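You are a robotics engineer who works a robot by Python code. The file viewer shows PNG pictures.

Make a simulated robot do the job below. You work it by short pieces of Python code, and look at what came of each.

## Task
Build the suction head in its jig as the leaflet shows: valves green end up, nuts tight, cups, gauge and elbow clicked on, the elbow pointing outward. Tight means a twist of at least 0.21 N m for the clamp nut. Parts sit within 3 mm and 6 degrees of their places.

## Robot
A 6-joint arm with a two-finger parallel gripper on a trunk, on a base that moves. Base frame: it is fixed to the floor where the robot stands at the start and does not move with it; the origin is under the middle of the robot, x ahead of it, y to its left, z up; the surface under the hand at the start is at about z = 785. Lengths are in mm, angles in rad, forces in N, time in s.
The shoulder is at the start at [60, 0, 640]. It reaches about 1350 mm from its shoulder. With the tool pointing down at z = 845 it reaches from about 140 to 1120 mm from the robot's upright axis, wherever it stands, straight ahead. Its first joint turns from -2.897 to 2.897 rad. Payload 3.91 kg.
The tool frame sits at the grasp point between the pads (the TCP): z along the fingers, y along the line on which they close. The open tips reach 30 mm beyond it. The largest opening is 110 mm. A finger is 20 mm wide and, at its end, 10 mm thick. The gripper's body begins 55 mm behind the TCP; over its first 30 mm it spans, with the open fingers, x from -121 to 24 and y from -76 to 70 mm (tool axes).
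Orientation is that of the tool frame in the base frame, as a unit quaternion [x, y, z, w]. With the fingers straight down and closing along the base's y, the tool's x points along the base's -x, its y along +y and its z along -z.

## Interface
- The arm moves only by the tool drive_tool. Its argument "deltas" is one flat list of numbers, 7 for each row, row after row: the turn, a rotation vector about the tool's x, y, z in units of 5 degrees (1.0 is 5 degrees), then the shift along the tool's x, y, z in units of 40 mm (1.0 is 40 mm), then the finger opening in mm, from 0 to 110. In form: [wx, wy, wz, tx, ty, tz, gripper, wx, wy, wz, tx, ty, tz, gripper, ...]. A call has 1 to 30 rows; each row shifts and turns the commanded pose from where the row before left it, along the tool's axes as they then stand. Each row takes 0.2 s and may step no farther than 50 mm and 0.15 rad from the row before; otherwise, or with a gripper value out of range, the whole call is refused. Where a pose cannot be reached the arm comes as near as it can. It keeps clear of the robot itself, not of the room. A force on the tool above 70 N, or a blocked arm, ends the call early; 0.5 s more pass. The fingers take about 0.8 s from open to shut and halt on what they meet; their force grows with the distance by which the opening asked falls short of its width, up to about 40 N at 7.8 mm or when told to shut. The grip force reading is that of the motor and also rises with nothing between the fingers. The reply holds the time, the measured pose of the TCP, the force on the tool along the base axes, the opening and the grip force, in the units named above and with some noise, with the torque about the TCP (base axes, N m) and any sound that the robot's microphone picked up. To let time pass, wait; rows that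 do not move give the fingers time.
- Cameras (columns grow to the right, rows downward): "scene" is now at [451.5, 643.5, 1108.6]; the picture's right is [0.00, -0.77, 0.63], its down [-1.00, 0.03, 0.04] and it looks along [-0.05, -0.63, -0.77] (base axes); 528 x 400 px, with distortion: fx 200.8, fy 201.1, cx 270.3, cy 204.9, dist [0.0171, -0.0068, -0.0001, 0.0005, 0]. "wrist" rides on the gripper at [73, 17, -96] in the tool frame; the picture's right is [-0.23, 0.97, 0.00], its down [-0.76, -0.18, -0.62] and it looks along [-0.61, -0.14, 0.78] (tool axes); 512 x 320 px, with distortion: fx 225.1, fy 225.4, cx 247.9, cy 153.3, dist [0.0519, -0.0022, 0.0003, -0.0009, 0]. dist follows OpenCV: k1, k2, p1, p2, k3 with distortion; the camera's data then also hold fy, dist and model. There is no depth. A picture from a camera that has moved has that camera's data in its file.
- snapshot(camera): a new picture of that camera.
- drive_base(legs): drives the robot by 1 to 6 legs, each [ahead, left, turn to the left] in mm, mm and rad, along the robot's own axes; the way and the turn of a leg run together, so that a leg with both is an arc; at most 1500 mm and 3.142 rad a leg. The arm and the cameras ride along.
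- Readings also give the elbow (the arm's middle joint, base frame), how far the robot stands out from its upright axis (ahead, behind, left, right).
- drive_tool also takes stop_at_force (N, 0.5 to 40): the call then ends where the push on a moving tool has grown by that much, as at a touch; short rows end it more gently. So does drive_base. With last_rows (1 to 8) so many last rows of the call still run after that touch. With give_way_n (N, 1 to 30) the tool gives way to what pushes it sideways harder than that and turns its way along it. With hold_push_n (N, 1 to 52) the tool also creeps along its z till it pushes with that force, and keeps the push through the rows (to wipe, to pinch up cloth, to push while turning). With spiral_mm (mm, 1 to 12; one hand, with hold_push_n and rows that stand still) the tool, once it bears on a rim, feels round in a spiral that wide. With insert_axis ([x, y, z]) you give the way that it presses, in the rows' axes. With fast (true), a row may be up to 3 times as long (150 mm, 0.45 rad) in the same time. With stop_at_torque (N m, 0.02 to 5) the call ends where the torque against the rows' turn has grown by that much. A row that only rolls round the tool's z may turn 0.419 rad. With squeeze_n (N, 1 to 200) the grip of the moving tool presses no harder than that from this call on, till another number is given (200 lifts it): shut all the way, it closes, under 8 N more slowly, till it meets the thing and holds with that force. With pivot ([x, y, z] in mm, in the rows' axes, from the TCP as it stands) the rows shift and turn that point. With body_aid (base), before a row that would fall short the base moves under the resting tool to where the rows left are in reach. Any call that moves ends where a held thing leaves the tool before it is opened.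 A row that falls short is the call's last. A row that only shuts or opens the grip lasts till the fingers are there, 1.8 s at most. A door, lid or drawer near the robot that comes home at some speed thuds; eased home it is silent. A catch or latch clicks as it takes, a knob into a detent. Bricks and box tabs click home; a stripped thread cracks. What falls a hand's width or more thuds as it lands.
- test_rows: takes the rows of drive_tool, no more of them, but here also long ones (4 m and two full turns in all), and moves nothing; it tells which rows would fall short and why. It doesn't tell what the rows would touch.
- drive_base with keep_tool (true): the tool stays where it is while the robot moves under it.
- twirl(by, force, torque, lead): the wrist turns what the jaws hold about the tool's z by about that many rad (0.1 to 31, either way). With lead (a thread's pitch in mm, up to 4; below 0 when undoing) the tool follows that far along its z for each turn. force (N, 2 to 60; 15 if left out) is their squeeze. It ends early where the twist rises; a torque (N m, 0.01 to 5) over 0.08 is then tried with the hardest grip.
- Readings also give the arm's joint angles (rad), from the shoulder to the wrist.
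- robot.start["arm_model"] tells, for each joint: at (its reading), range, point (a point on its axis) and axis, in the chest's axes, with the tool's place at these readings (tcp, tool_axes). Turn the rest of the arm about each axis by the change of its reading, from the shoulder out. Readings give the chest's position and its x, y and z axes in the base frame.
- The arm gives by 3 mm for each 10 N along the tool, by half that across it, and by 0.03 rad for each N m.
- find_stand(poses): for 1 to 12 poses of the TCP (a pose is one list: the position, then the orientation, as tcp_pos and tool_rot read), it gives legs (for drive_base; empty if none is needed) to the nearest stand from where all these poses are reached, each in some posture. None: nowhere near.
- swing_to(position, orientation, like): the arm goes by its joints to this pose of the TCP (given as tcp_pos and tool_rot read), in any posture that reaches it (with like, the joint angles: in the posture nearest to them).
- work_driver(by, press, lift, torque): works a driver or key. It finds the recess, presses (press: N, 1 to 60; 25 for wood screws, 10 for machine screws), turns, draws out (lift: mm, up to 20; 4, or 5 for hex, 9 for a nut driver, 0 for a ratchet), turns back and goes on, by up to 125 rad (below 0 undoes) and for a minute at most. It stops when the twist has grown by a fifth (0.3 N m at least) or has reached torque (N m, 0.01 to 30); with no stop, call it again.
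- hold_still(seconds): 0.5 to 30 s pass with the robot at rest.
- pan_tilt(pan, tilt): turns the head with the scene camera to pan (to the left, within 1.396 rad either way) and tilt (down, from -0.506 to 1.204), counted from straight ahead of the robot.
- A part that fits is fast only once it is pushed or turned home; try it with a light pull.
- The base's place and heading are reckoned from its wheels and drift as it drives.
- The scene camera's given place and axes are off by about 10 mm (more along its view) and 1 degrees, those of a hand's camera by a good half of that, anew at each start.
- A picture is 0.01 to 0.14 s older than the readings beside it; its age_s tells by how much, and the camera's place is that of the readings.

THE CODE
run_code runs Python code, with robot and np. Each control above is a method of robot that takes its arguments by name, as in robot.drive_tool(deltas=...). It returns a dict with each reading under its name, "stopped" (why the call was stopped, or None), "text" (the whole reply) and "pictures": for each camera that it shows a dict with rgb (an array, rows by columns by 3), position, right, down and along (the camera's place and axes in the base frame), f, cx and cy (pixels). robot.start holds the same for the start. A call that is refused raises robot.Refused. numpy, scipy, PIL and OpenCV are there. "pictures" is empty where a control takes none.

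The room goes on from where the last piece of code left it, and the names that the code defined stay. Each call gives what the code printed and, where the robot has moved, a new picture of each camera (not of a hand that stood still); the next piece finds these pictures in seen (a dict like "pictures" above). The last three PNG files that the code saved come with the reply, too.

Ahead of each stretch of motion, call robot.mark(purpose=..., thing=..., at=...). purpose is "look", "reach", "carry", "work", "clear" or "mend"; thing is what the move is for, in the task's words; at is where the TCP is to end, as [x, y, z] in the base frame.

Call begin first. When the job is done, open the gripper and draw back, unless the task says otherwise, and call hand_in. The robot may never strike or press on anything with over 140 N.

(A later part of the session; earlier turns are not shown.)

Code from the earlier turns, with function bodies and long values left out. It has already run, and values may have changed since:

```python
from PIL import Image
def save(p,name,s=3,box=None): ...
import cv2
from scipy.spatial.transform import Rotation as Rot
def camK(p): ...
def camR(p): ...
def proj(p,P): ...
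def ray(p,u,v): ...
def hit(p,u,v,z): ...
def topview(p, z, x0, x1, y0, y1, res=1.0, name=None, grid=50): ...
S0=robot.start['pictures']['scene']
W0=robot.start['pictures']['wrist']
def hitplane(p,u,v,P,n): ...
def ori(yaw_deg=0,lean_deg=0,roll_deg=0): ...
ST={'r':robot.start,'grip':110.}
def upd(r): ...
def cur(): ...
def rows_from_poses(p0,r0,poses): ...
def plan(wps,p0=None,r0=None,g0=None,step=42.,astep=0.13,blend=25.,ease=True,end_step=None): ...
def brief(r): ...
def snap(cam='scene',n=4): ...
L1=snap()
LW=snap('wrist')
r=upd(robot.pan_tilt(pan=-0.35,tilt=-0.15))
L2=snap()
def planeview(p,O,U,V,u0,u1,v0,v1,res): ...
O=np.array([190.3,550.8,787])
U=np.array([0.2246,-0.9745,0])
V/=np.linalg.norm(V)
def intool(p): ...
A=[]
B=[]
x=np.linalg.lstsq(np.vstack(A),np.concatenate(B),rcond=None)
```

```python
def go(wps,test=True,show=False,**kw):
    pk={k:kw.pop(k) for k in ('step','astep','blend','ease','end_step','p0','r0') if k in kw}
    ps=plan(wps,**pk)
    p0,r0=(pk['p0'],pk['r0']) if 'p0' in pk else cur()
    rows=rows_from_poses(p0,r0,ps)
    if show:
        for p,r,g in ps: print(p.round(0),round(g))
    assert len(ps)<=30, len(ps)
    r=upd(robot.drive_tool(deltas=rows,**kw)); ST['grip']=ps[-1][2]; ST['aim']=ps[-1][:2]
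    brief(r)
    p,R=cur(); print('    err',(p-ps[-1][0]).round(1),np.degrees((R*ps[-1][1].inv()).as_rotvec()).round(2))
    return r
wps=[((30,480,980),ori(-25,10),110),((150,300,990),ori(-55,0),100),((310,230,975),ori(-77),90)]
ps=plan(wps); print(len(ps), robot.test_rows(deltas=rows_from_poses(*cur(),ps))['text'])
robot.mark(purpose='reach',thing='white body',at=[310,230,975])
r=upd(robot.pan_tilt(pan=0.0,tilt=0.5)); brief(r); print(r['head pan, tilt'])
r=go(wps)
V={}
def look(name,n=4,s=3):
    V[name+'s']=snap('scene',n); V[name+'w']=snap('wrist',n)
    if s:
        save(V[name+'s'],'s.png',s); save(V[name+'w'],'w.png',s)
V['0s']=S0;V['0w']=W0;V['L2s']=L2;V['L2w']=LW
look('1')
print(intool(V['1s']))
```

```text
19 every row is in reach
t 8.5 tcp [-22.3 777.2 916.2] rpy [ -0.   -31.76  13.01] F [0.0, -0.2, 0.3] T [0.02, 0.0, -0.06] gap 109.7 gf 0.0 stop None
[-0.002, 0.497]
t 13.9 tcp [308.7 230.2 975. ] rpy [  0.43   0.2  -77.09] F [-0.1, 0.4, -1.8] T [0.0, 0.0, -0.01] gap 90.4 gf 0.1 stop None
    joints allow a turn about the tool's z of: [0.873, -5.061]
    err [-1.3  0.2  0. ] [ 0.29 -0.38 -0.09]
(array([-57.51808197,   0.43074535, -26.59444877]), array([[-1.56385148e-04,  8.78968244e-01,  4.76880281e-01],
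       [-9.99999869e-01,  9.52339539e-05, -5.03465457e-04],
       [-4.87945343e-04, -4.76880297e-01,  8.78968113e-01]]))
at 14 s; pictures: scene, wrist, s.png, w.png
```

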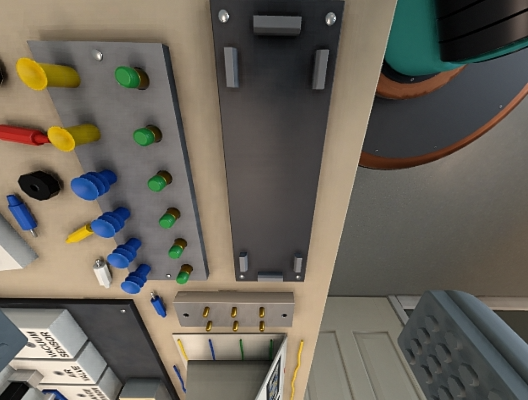

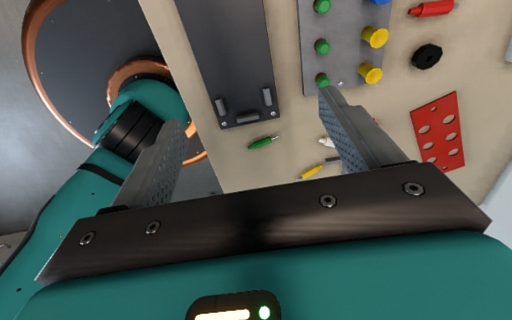

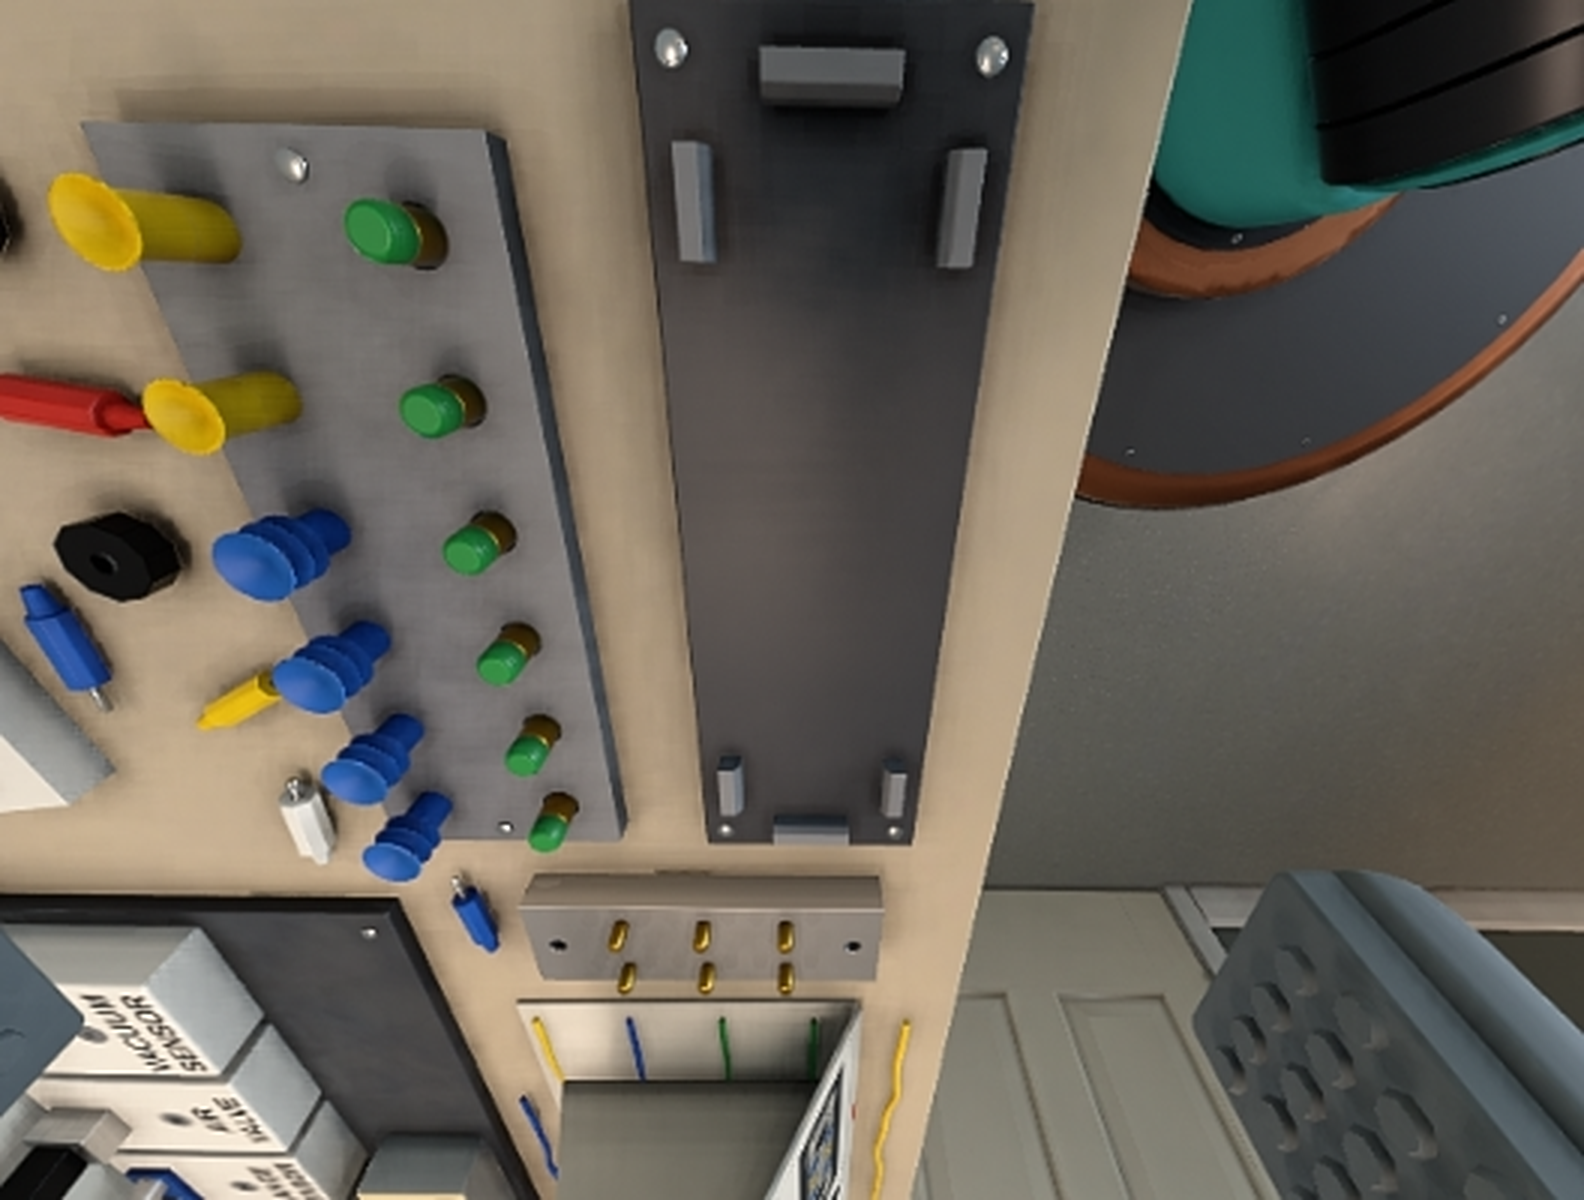

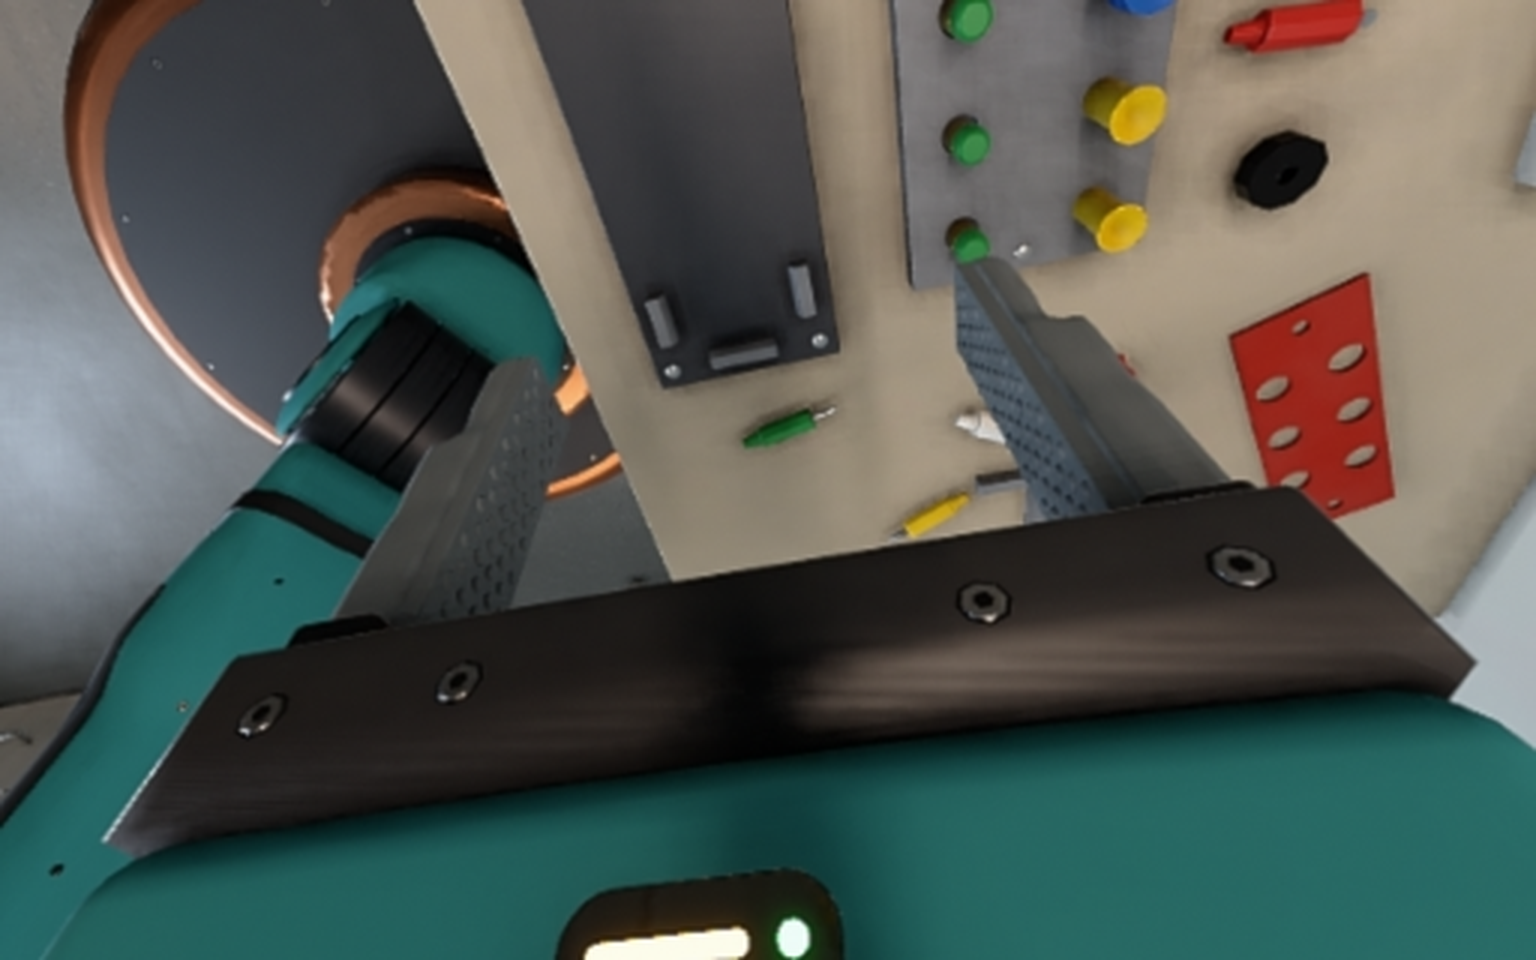

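```python
def gam(p,g=0.6):
    return (255*(p['rgb']/255.)**g).astype(np.uint8)
save(gam(LW),'a.png',3)
save(gam(S0),'b.png',5,(150,20,450,260))
```

```text
at 14 s; pictures: a.png, b.png
```

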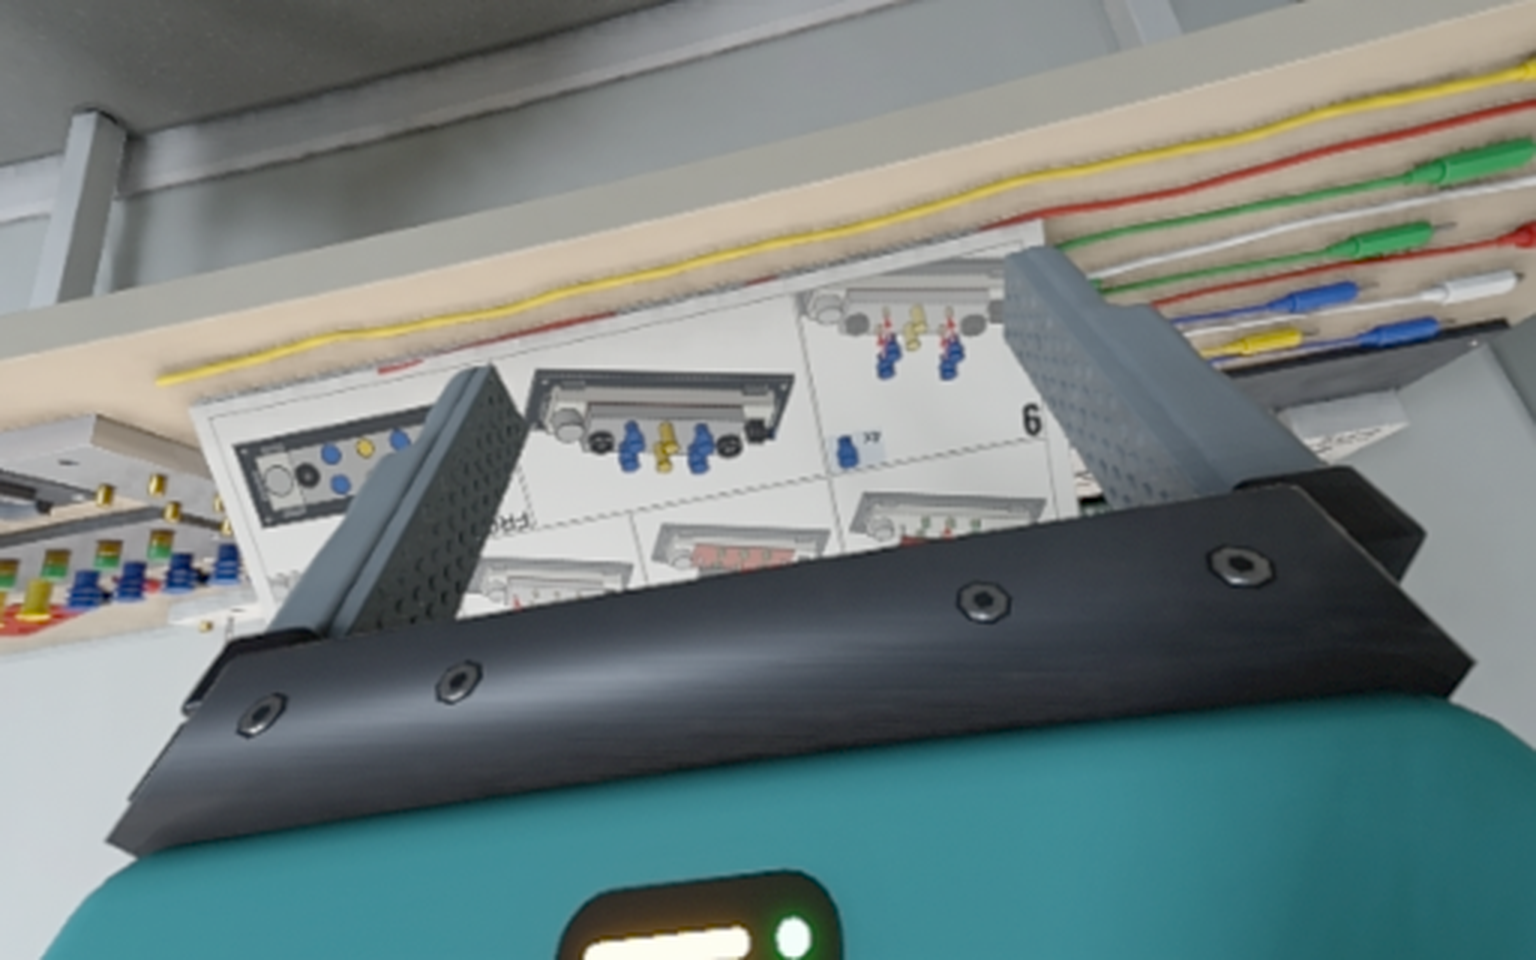

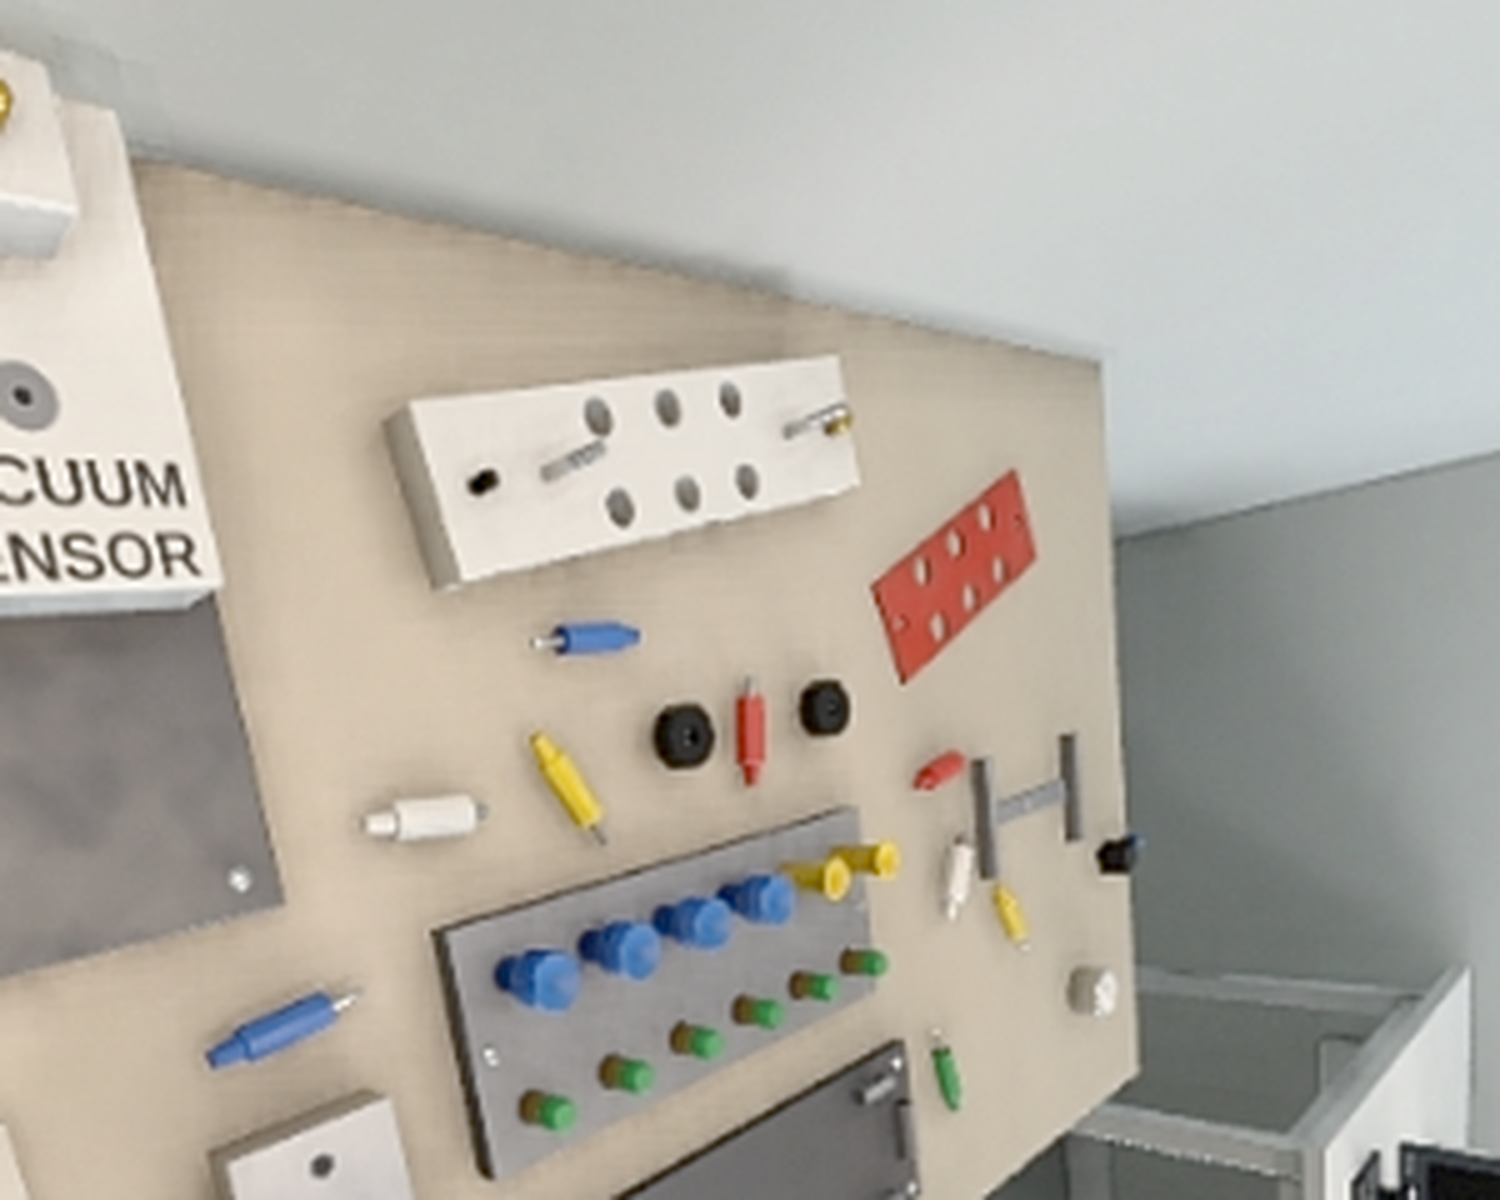

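```python
nT=np.array([np.cos(np.radians(12.5)),np.sin(np.radians(12.5)),0]); tT=np.array([-nT[1],nT[0],0])
for nm,uv in [('skirt',(135,133)),('skirt',(400,70)),('skirt',(690,0)),('skirt',(20,160)),('legfront',(97,112)),('legback',(127,128))]:
    P=hit(LW,uv[0]/3,uv[1]/3,0); print(nm,P.round(0),(P@nT).round(0),(P@tT).round(0))
for uv in [(620,1122),(1135,705),(1110,277),(530,155)]:
    P=hit(S0,uv[0]/3,uv[1]/3,785); print('table',(P@nT).round(0),(P@tT).round(0))
for uv in [(1440,615),(1535,480)]:
    P=hit(V['1w'],uv[0]/3,uv[1]/3,785); print('table back w',(P@nT).round(0),(P@tT).round(0))
for uv in [(415,0),(672,580)]:
    P=hit(V['1w'],uv[0]/3,uv[1]/3,785); print('table front w',(P@nT).round(0),(P@tT).round(0))
for z in (805,810):
  for uv in [(410,403),(458,585),(838,357),(860,485)]:
    P=hit(S0,150+uv[0]/5,20+uv[1]/5,z); print('block',P.round(0),(P@nT).round(0),(P@tT).round(0))
for uv in [(385,420),(433,590)]:
    P=hit(S0,150+uv[0]/5,20+uv[1]/5,785); print('block bot',P.round(0),(P@nT).round(0),(P@tT).round(0))
```

```text
skirt [746. -39.   0.] 720.0 -199.0
skirt [650. 391.  -0.] 720.0 240.0
skirt [562. 828.   0.] 728.0 687.0
skirt [ 791. -233.   -0.] 722.0 -399.0
legfront [707. -60.   0.] 677.0 -211.0
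legback [736. -43.   0.] 710.0 -201.0
table 254.0 474.0
table 259.0 -210.0
table 759.0 -220.0
table 763.0 399.0
table back w 722.0 -217.0
table back w 726.0 -103.0
table front w 254.0 228.0
table front w 254.0 -79.0
block [605. 476. 805.] 694.0 334.0
block [550. 458. 805.] 636.0 328.0
block [690. 252. 805.] 728.0 97.0
block [636. 233. 805.] 672.0 90.0
block [603. 479. 810.] 692.0 337.0
block [548. 461. 810.] 635.0 332.0
block [686. 258. 810.] 725.0 104.0
block [633. 240. 810.] 670.0 97.0
block bot [607. 475. 785.] 695.0 332.0
block bot [552. 456. 785.] 638.0 326.0
at 14 s; pictures: none, as the robot has not moved
```

```python
def c3(X,Y,s=3,o=(0,0)): return ((X+0.5)/s-0.5+o[0],(Y+0.5)/s-0.5+o[1])
def blob(p,uv,rad=4,mode='bright',frac=0.5):
    im=p['rgb'].astype(float)
    f={'bright':lambda a:a.mean(2),'dark':lambda a:-a.mean(2),'notred':lambda a:a[...,1]-a[...,0]}[mode](im)
    u,v=uv
    for it in range(3):
        S=8; R=int(np.ceil(rad))
        g=np.arange(-R*S,R*S+1)/S; X,Y=np.meshgrid(g+u,g+v)
        a=cv2.remap(f.astype(np.float32),X.astype(np.float32),Y.astype(np.float32),cv2.INTER_CUBIC,borderMode=cv2.BORDER_REPLICATE)
        rr=np.hypot(X-u,Y-v); m=rr<=rad
        bg=np.median(a[(rr>rad*0.85)&m]); pk=np.percentile(a[rr<rad*0.6],90)
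        w=(a>bg+frac*(pk-bg))&m
        u,v=X[w].mean(),Y[w].mean()
    return (u,v)
def sheet(items,name,half=14,s=8,cols=7,g=1.0):
    tiles=[]
    for p,uv,lab,*more in items:
        n=2*half*s; gx=(np.arange(n)+0.5)/s-half
        X,Y=np.meshgrid(gx+uv[0],gx+uv[1])
        t=cv2.remap(gam(p,g),X.astype(np.float32),Y.astype(np.float32),cv2.INTER_CUBIC)
        cv2.drawMarker(t,(n//2,n//2),(255,0,255),cv2.MARKER_CROSS,9,1)
        for m in more: cv2.drawMarker(t,(int(round(n/2+(m[0]-uv[0])*s)),int(round(n/2+(m[1]-uv[1])*s))),(0,255,255),cv2.MARKER_TILTED_CROSS,9,1)
        cv2.putText(t,lab,(3,14),0,0.5,(255,255,255),2);cv2.putText(t,lab,(3,14),0,0.5,(0,0,0),1); t[0]=0;t[:,0]=0
        tiles.append(t)
    while len(tiles)%cols: tiles.append(np.zeros_like(tiles[0]))
    Image.fromarray(np.vstack([np.hstack(tiles[i:i+cols]) for i in range(0,len(tiles),cols)])).save(name)
OBS={}
def ob(view,name,uv,mode=None,rad=4,sig=0.5):
    if mode: uv=blob(V[view],uv,rad,mode)
    OBS[(view,name)]=(np.array(uv,float),sig)
for n,xy,rad in [('A',(671,48),9),('B',(992,56),9),('C',(725,831),4),('D',(894,832),4),('E',(292,165),9),('F',(506,827),4),('PS',(370,933),4)]: ob('1s',n,c3(*xy),'bright',rad)
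for n,xy in [('h1',(558,945)),('h2',(853,946))]: ob('1s',n,c3(*xy),'dark',5)
for n,xy in [('v6',(374,230)),('v5',(421,410)),('v4',(464,551)),('v3',(497,664)),('v2',(523,758)),('v1',(544,835)),('y2',(94,220)),('y1',(183,415))]: ob('1s',n,c3(*xy),sig=0.8)
for n,xy in [('A',(820,341)),('B',(672,372)),('E',(1021,249))]: ob('1w',n,c3(*xy),'bright',4.5)
for n,xy in [('v4',(970,17)),('v5',(970,144)),('y1',(1139,113)),('y2',(1122,228)),('g1',(1367,273)),('g2',(1230,336)),('g3',(1393,496))]: ob('1w',n,c3(*xy),sig=0.7)
for n,xy in [('A',(988,697)),('B',(997,773)),('C',(762,832)),('D',(781,933)),('F',(744,693)),('PS',(593,588))]: ob('0s',n,c3(*xy),'bright',3.5)
for n,xy in [('h1',(643,759)),('h2',(696,985))]: ob('0s',n,c3(*xy),'dark',5)
for n,xy in [('g1',(872,588)),('g2',(904,684)),('g3',(1015,469)),('g4',(1037,557)),('v1',(562,1113)),('v2',(642,1076)),('v3',(711,1044)),('v4',(771,1013)),('v5',(828,987)),('v6',(877,963)),('y1',(835,878)),('y2',(886,858))]: ob('0s',n,c3(*xy,5,(150,20)),sig=0.7)
for n,xy in [('PS',(447,360)),('D',(78,128))]: ob('0w',n,c3(*xy),'bright',4.5)
for n,xy in [('g1',(158,591)),('g2',(78,561)),('g3',(96,684)),('g4',(19,662))]: ob('0w',n,c3(*xy),sig=0.7)
for n,xy in [('C',(1281,729)),('D',(1378,859))]: ob('L2s',n,c3(*xy),'bright',4.5)
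ob('L2s','h2',c3(1287,829),'dark',5)
ob('L2w','h2',c3(68,462),'dark',5)
sheet([(V[v],uv,v+' '+n) for (v,n),(uv,s) in OBS.items()],'a.png',half=11,s=7,cols=10,g=0.8)
```

```text
at 14 s; pictures: a.png
```

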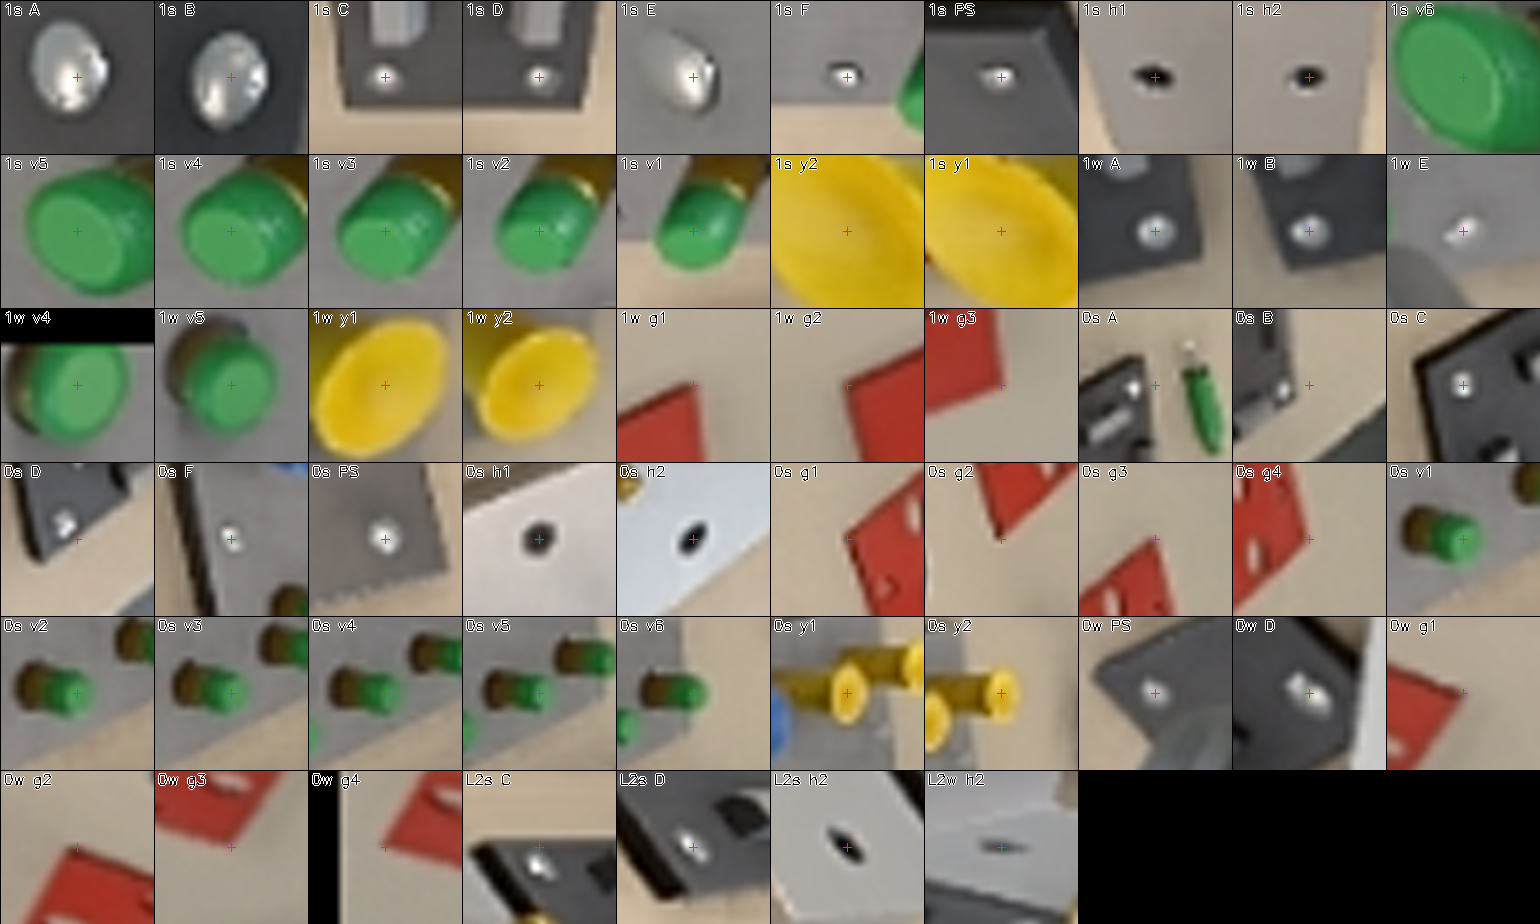

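```python
from scipy.optimize import least_squares
def nudge(v,n,dx,dy,s=7):
    uv,sg=OBS[(v,n)]; OBS[(v,n)]=(uv+np.array([dx,dy])/s,sg)
nudge('0s','A',-21,3);nudge('0s','B',-25,4);nudge('0s','D',-12,-15);nudge('1s','A',-8,-10);nudge('1s','B',-1,3);nudge('1s','E',-11,-6);nudge('1s','PS',-4,0);nudge('1s','F',-2,-1)
nudge('L2s','C',2,18);nudge('0s','v6',2,0);nudge('1s','v6',-3,-2);nudge('1s','v1',-3,2)
OBS[('0w','C')]=OBS.pop(('0w','D'))
CAL={'s':np.zeros(6),'w':np.zeros(6)}; DV={}
def fix(p,kind=None,cal=None,dv=None):
    kind=kind or ('s' if p['rgb'].shape[1]==528 else 'w')
    c=(cal or CAL)[kind]; R=camR(p).T
    pos=np.array(p['position'])+R@c[:3]; R2=R@Rot.from_rotvec(np.radians(c[3:])).as_matrix()
    if dv is not None:
        t=p['tcp'][0]; Q=Rot.from_rotvec(np.radians(dv[3:])).as_matrix(); pos=t+Q@(pos-t)+dv[:3]; R2=Q@R2
    q=dict(p); q['position']=pos; q['right'],q['down'],q['along']=R2.T; return q
def tri(items):
    A=np.zeros((3,3));b=np.zeros(3)
    for p,uv in items:
        r=ray(p,*uv); M=np.eye(3)-np.outer(r,r); A+=M;b+=M@p['position']
    return np.linalg.solve(A,b)
PT={}
def BA(extra=None,sp=0.4,sa=0.06,verbose=True):
    names=sorted({n for v,n in OBS if sum(1 for a,b in OBS if b==n)>=2})
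    views=sorted({v for v,n in OBS if n in names}); stations=sorted({v[:-1] for v in views})
    x0=np.concatenate([CAL['s'],CAL['w'],np.zeros(6*len(stations))]+[tri([(fix(V[v]),OBS[(v,m)][0]) for v,m in OBS if m==n]) for n in names])
    per={v:[n for vv,n in OBS if vv==v and n in names] for v in views}
    idx={n:i for i,n in enumerate(names)}
    def unpack(x):
        return {'s':x[:6],'w':x[6:12]},dict(zip(stations,x[12:12+6*len(stations)].reshape(-1,6))),x[12+6*len(stations):].reshape(-1,3)
    def res(x,det=False):
        cal,dv,P=unpack(x); out=[];D={}
        for v in views:
            q=fix(V[v],v[-1],cal,dv[v[:-1]])
            e=proj(q,P[[idx[n] for n in per[v]]])-np.array([OBS[(v,n)][0] for n in per[v]])
            D[v]=e; out.append((e/np.array([OBS[(v,n)][1] for n in per[v]])[:,None]).ravel())
        out+= [cal['s']/[8,8,12,1,1,1],cal['w']/[5,5,7,.6,.6,.6]]+[d/[sp,sp,sp,sa,sa,sa] for d in dv.values()]
        if extra: out.append(extra(cal,dict(zip(names,P))))
        return D if det else np.concatenate(out)
    s=least_squares(res,x0,loss='soft_l1',f_scale=2.0)
    cal,dv,P=unpack(s.x); CAL.update(cal); DV.update(dv); PT.update(dict(zip(names,P)))
    sd=np.sqrt(np.diag(np.linalg.inv(s.jac.T@s.jac)))
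    print('cal s',cal['s'].round(2),'+-',sd[:6].round(2)); print('cal w',cal['w'].round(2),'+-',sd[6:12].round(2))
    D=res(s.x,True)
    for v in views: print(v,'rms %.2f'%np.sqrt((D[v]**2).mean()),dv[v[:-1]].round(2),[(n,e.round(1).tolist()) for n,e in zip(per[v],D[v]) if np.abs(e).max()>1.0])
    if verbose:
        for n in names: print(n,PT[n].round(1),'n,t %.1f %.1f'%(PT[n]@nT,PT[n]@tT))
BA()
def F(v): return fix(V[v],dv=DV.get(v[:-1]))
for uv in [(135,133),(400,70),(690,0),(20,160)]:
    P=hit(F('L2w'),uv[0]/3,uv[1]/3,0); print('skirt',(P@nT).round(0),(P@tT).round(0))
for uv in [(620,1122),(1135,705),(1110,277),(530,155)]:
    P=hit(F('0s'),uv[0]/3,uv[1]/3,785); print('table',(P@nT).round(0),(P@tT).round(0))
for uv in [(1440,615),(1535,480),(415,0),(672,580)]:
    P=hit(F('1w'),uv[0]/3,uv[1]/3,785); print('table w',(P@nT).round(0),(P@tT).round(0))
```

```text
cal s [13.82 -1.28 26.68 -0.36  1.04 -0.84] +- [1.47 1.66 1.23 0.22 0.15 0.21]
cal w [-2.48  5.23 -8.6  -0.19  0.77  0.01] +- [1.37 1.83 1.63 0.28 0.15 0.17]
0s rms 0.18 [ 0.02  0.05  0.    0.01 -0.   -0.02] []
0w rms 0.21 [ 0.02  0.05  0.    0.01 -0.   -0.02] []
1s rms 0.19 [-0.09 -0.04  0.03 -0.01  0.01  0.02] []
1w rms 0.30 [-0.09 -0.04  0.03 -0.01  0.01  0.02] []
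L2s rms 0.13 [ 0.08 -0.01 -0.03  0.01 -0.    0.01] []
L2w rms 0.21 [ 0.08 -0.01 -0.03  0.01 -0.    0.01] []
A [348.6 145.4 791. ] n,t 371.8 66.5
B [276.3 128.9 791.9] n,t 297.6 66.0
C [290.7 394.7 791.8] n,t 369.2 322.4
D [218.8 378.  791.6] n,t 295.4 321.7
E [433.1 190.  795.6] n,t 464.0 91.7
F [382.1 412.  795.2] n,t 462.2 319.5
PS [445.4 502.6 794.4] n,t 543.6 394.3
g1 [595.5 172.6 785.3] n,t 618.8 39.6
g2 [551.7 140.5 783.3] n,t 569.1 17.7
g3 [688.4  35.8 785.3] n,t 679.9 -114.1
g4 [ 6.465e+02 -6.000e-01  7.836e+02] n,t 631.0 -140.5
h1 [355.  479.6 801. ] n,t 450.4 391.4
h2 [218.2 447.3 800.7] n,t 309.9 389.4
v1 [361.1 391.9 812.2] n,t 437.4 304.5
v2 [369.5 352.8 812.3] n,t 437.1 264.4
v3 [378.5 313.8 812. ] n,t 437.4 224.5
v4 [387.8 275.4 811.5] n,t 438.2 185.0
v5 [397.  236.6 812.2] n,t 438.8 145.0
v6 [405.8 197.6 812. ] n,t 438.9 105.1
y1 [448.  248.6 823. ] n,t 491.2 145.8
y2 [457.  209.3 822.8] n,t 491.5 105.5
skirt 736.0 -197.0
skirt 732.0 245.0
skirt 736.0 696.0
skirt 740.0 -397.0
table 248.0 442.0
table 248.0 -253.0
table 750.0 -238.0
table 744.0 374.0
table w 747.0 -239.0
table w 749.0 -118.0
table w 251.0 227.0
table w 253.0 -91.0
at 14 s; pictures: none, as the robot has not moved
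```

```python
print(ST['r']['stands out'],ST['r']['elbow'])
def overlay(p,polys,name=None,s=3,box=None,g=0.8,col=(255,0,255)):
    im=Image.fromarray(gam(p,g)); box=box or (0,0,im.width,im.height)
    im=im.crop(box); im=np.array(im.resize((int(im.width*s),int(im.height*s)),Image.BICUBIC))
    for poly in polys:
        c=col
        if isinstance(poly,tuple): poly,c=poly
        poly=np.atleast_2d(np.array(poly,float))
        if len(poly)>1 and len(poly)<20:
            poly=np.vstack([np.linspace(a,b,8) for a,b in zip(poly[:-1],poly[1:])])
        uv=proj(p,poly); ok=uv[:,0]>-900
        q=((uv[ok]-box[:2]+0.5)*s-0.5)
        if len(q)==1: cv2.drawMarker(im,tuple(np.round(q[0]).astype(int).tolist()),c,cv2.MARKER_CROSS,9,1)
        elif len(q)>1: cv2.polylines(im,[np.round(q*16).astype(np.int32)],False,c,1,cv2.LINE_AA,4)
    if name: Image.fromarray(im).save(name)
    return im
def T2B(p,pts):
    t,R=p['tcp']; return t+R.apply(np.array(pts,float))
def fingerpolys(p,gap):
    return [T2B(p,[(-10,s*gap/2,-20),(-10,s*gap/2,30),(10,s*gap/2,30),(10,s*gap/2,-20)]) for s in (1,-1)]+[T2B(p,[(10,s*gap/2,30),(10,s*(gap/2+10),30),(-10,s*(gap/2+10),30)]) for s in (1,-1)]
q=fix(V['1w']); overlay(q,fingerpolys(q,90.4),'a.png',5,(100,60,420,230))
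q=fix(V['1s']); overlay(q,fingerpolys(q,90.4),'b.png',3,(0,250,528,400))
print(intool(fix(V['1w']))[0],intool(fix(V['1s']))[0])
for z in (803,806):
  for uv in [(410,403),(458,585),(838,357),(860,485)]:
    P=hit(F('0s'),*c3(*uv,5,(150,20)),z); print('block',P.round(0),(P@nT).round(0),(P@tT).round(0))
for uv in [(385,420),(433,590)]:
    P=hit(F('0s'),*c3(*uv,5,(150,20)),783); print('block bot',P.round(0),(P@nT).round(0),(P@tT).round(0))
```

```text
[370.0, 305.0, 330.0, 305.0] [-97.0, -144.4, 1197.1]
[  72.06437894   15.87447792 -108.10911552] [-45.92170907 -13.39965703  -2.53530394]
block [598. 450. 803.] 681.0 310.0
block [544. 432. 803.] 625.0 304.0
block [683. 231. 803.] 717.0 78.0
block [632. 211. 803.] 663.0 70.0
block [596. 452. 806.] 680.0 312.0
block [543. 434. 806.] 624.0 306.0
block [681. 235. 806.] 716.0 82.0
block [630. 216. 806.] 662.0 74.0
block bot [599. 448. 783.] 682.0 308.0
block bot [547. 430. 783.] 627.0 301.0
at 14 s; pictures: a.png, b.png
```

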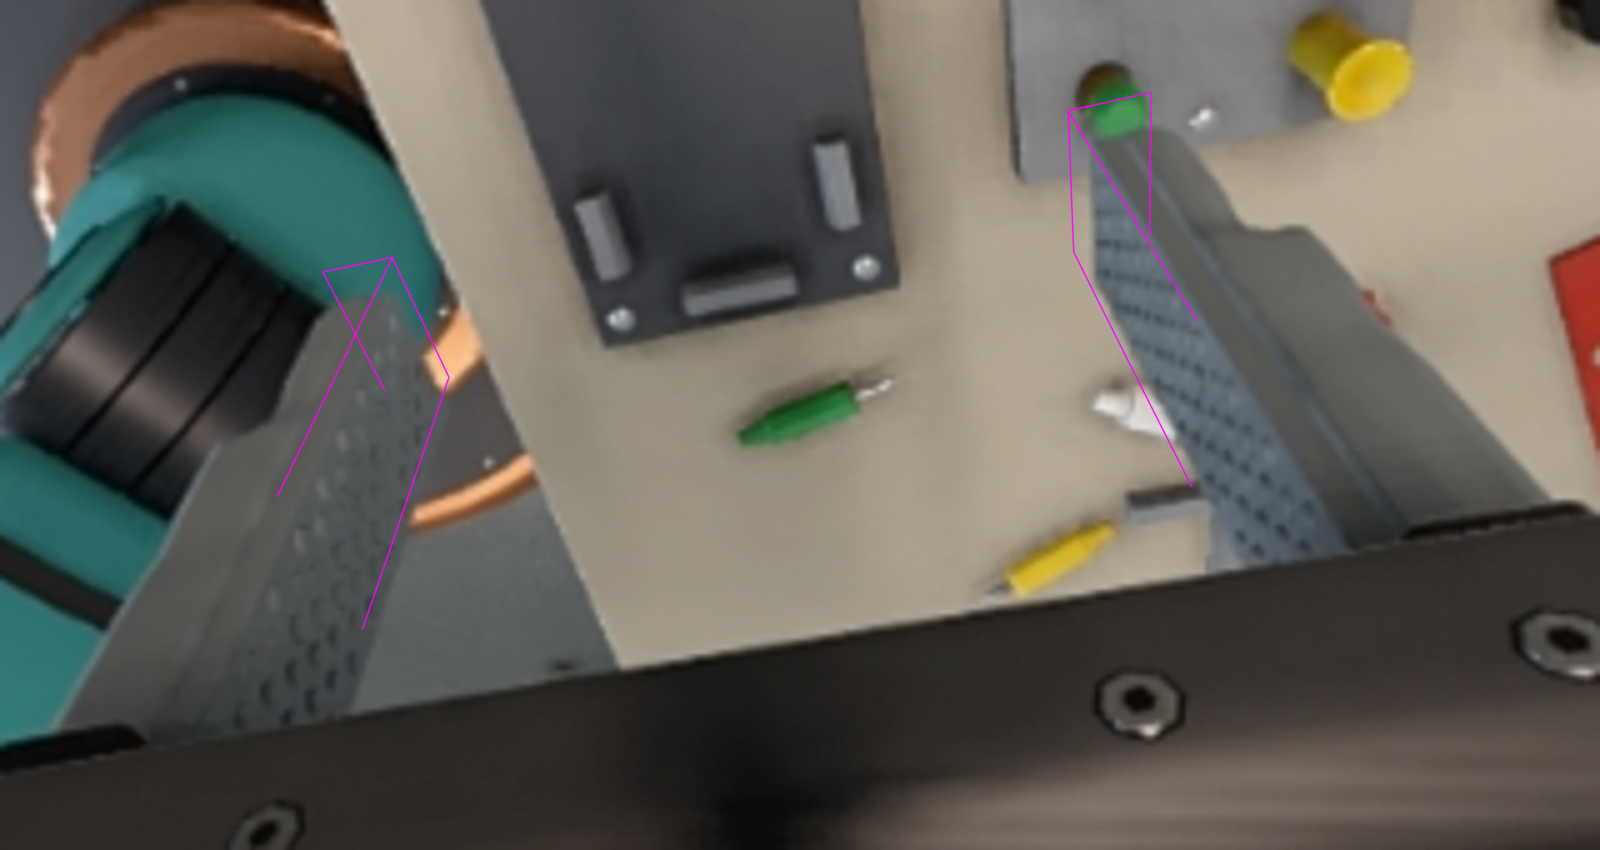

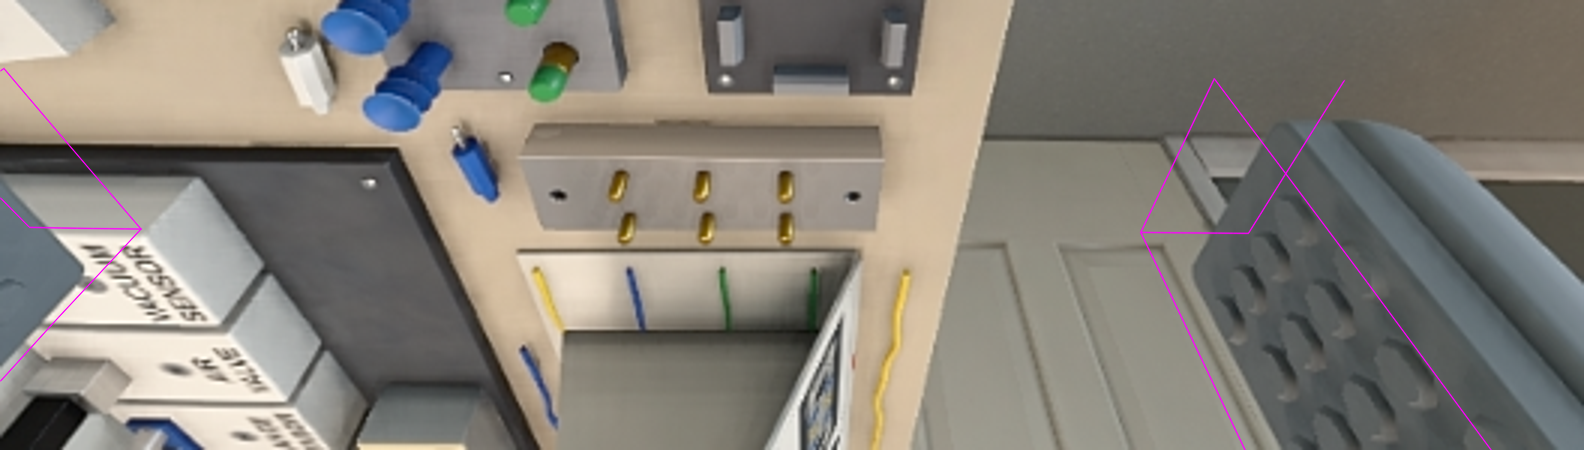

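```python
wps=[((560,330,930),ori(-70),80),((607,345,890),ori(-68.5),78)]
ps=plan(wps); print(len(ps), robot.test_rows(deltas=rows_from_poses(*cur(),ps))['text'])
robot.mark(purpose='reach',thing='white body',at=[607,345,890])
r=go(wps); print(r['stands out'],r['elbow'])
look('2')
```

```text
10 every row is in reach
t 16.9 tcp [606.7 344.9 889.4] rpy [-9.000e-02 -6.000e-02 -6.865e+01] F [-0.4, 0.6, -0.1] T [-0.02, 0.01, 0.01] gap 79.1 gf 0.0 stop None
    joints allow a turn about the tool's z of: [1.222, -4.712]
    err [-0.3 -0.1 -0.6] [-0.09  0.06 -0.15]
[679.0, 305.0, 444.0, 305.0] [153.8, 58.0, 1224.3]
at 17 s; pictures: scene, wrist, s.png, w.png
```

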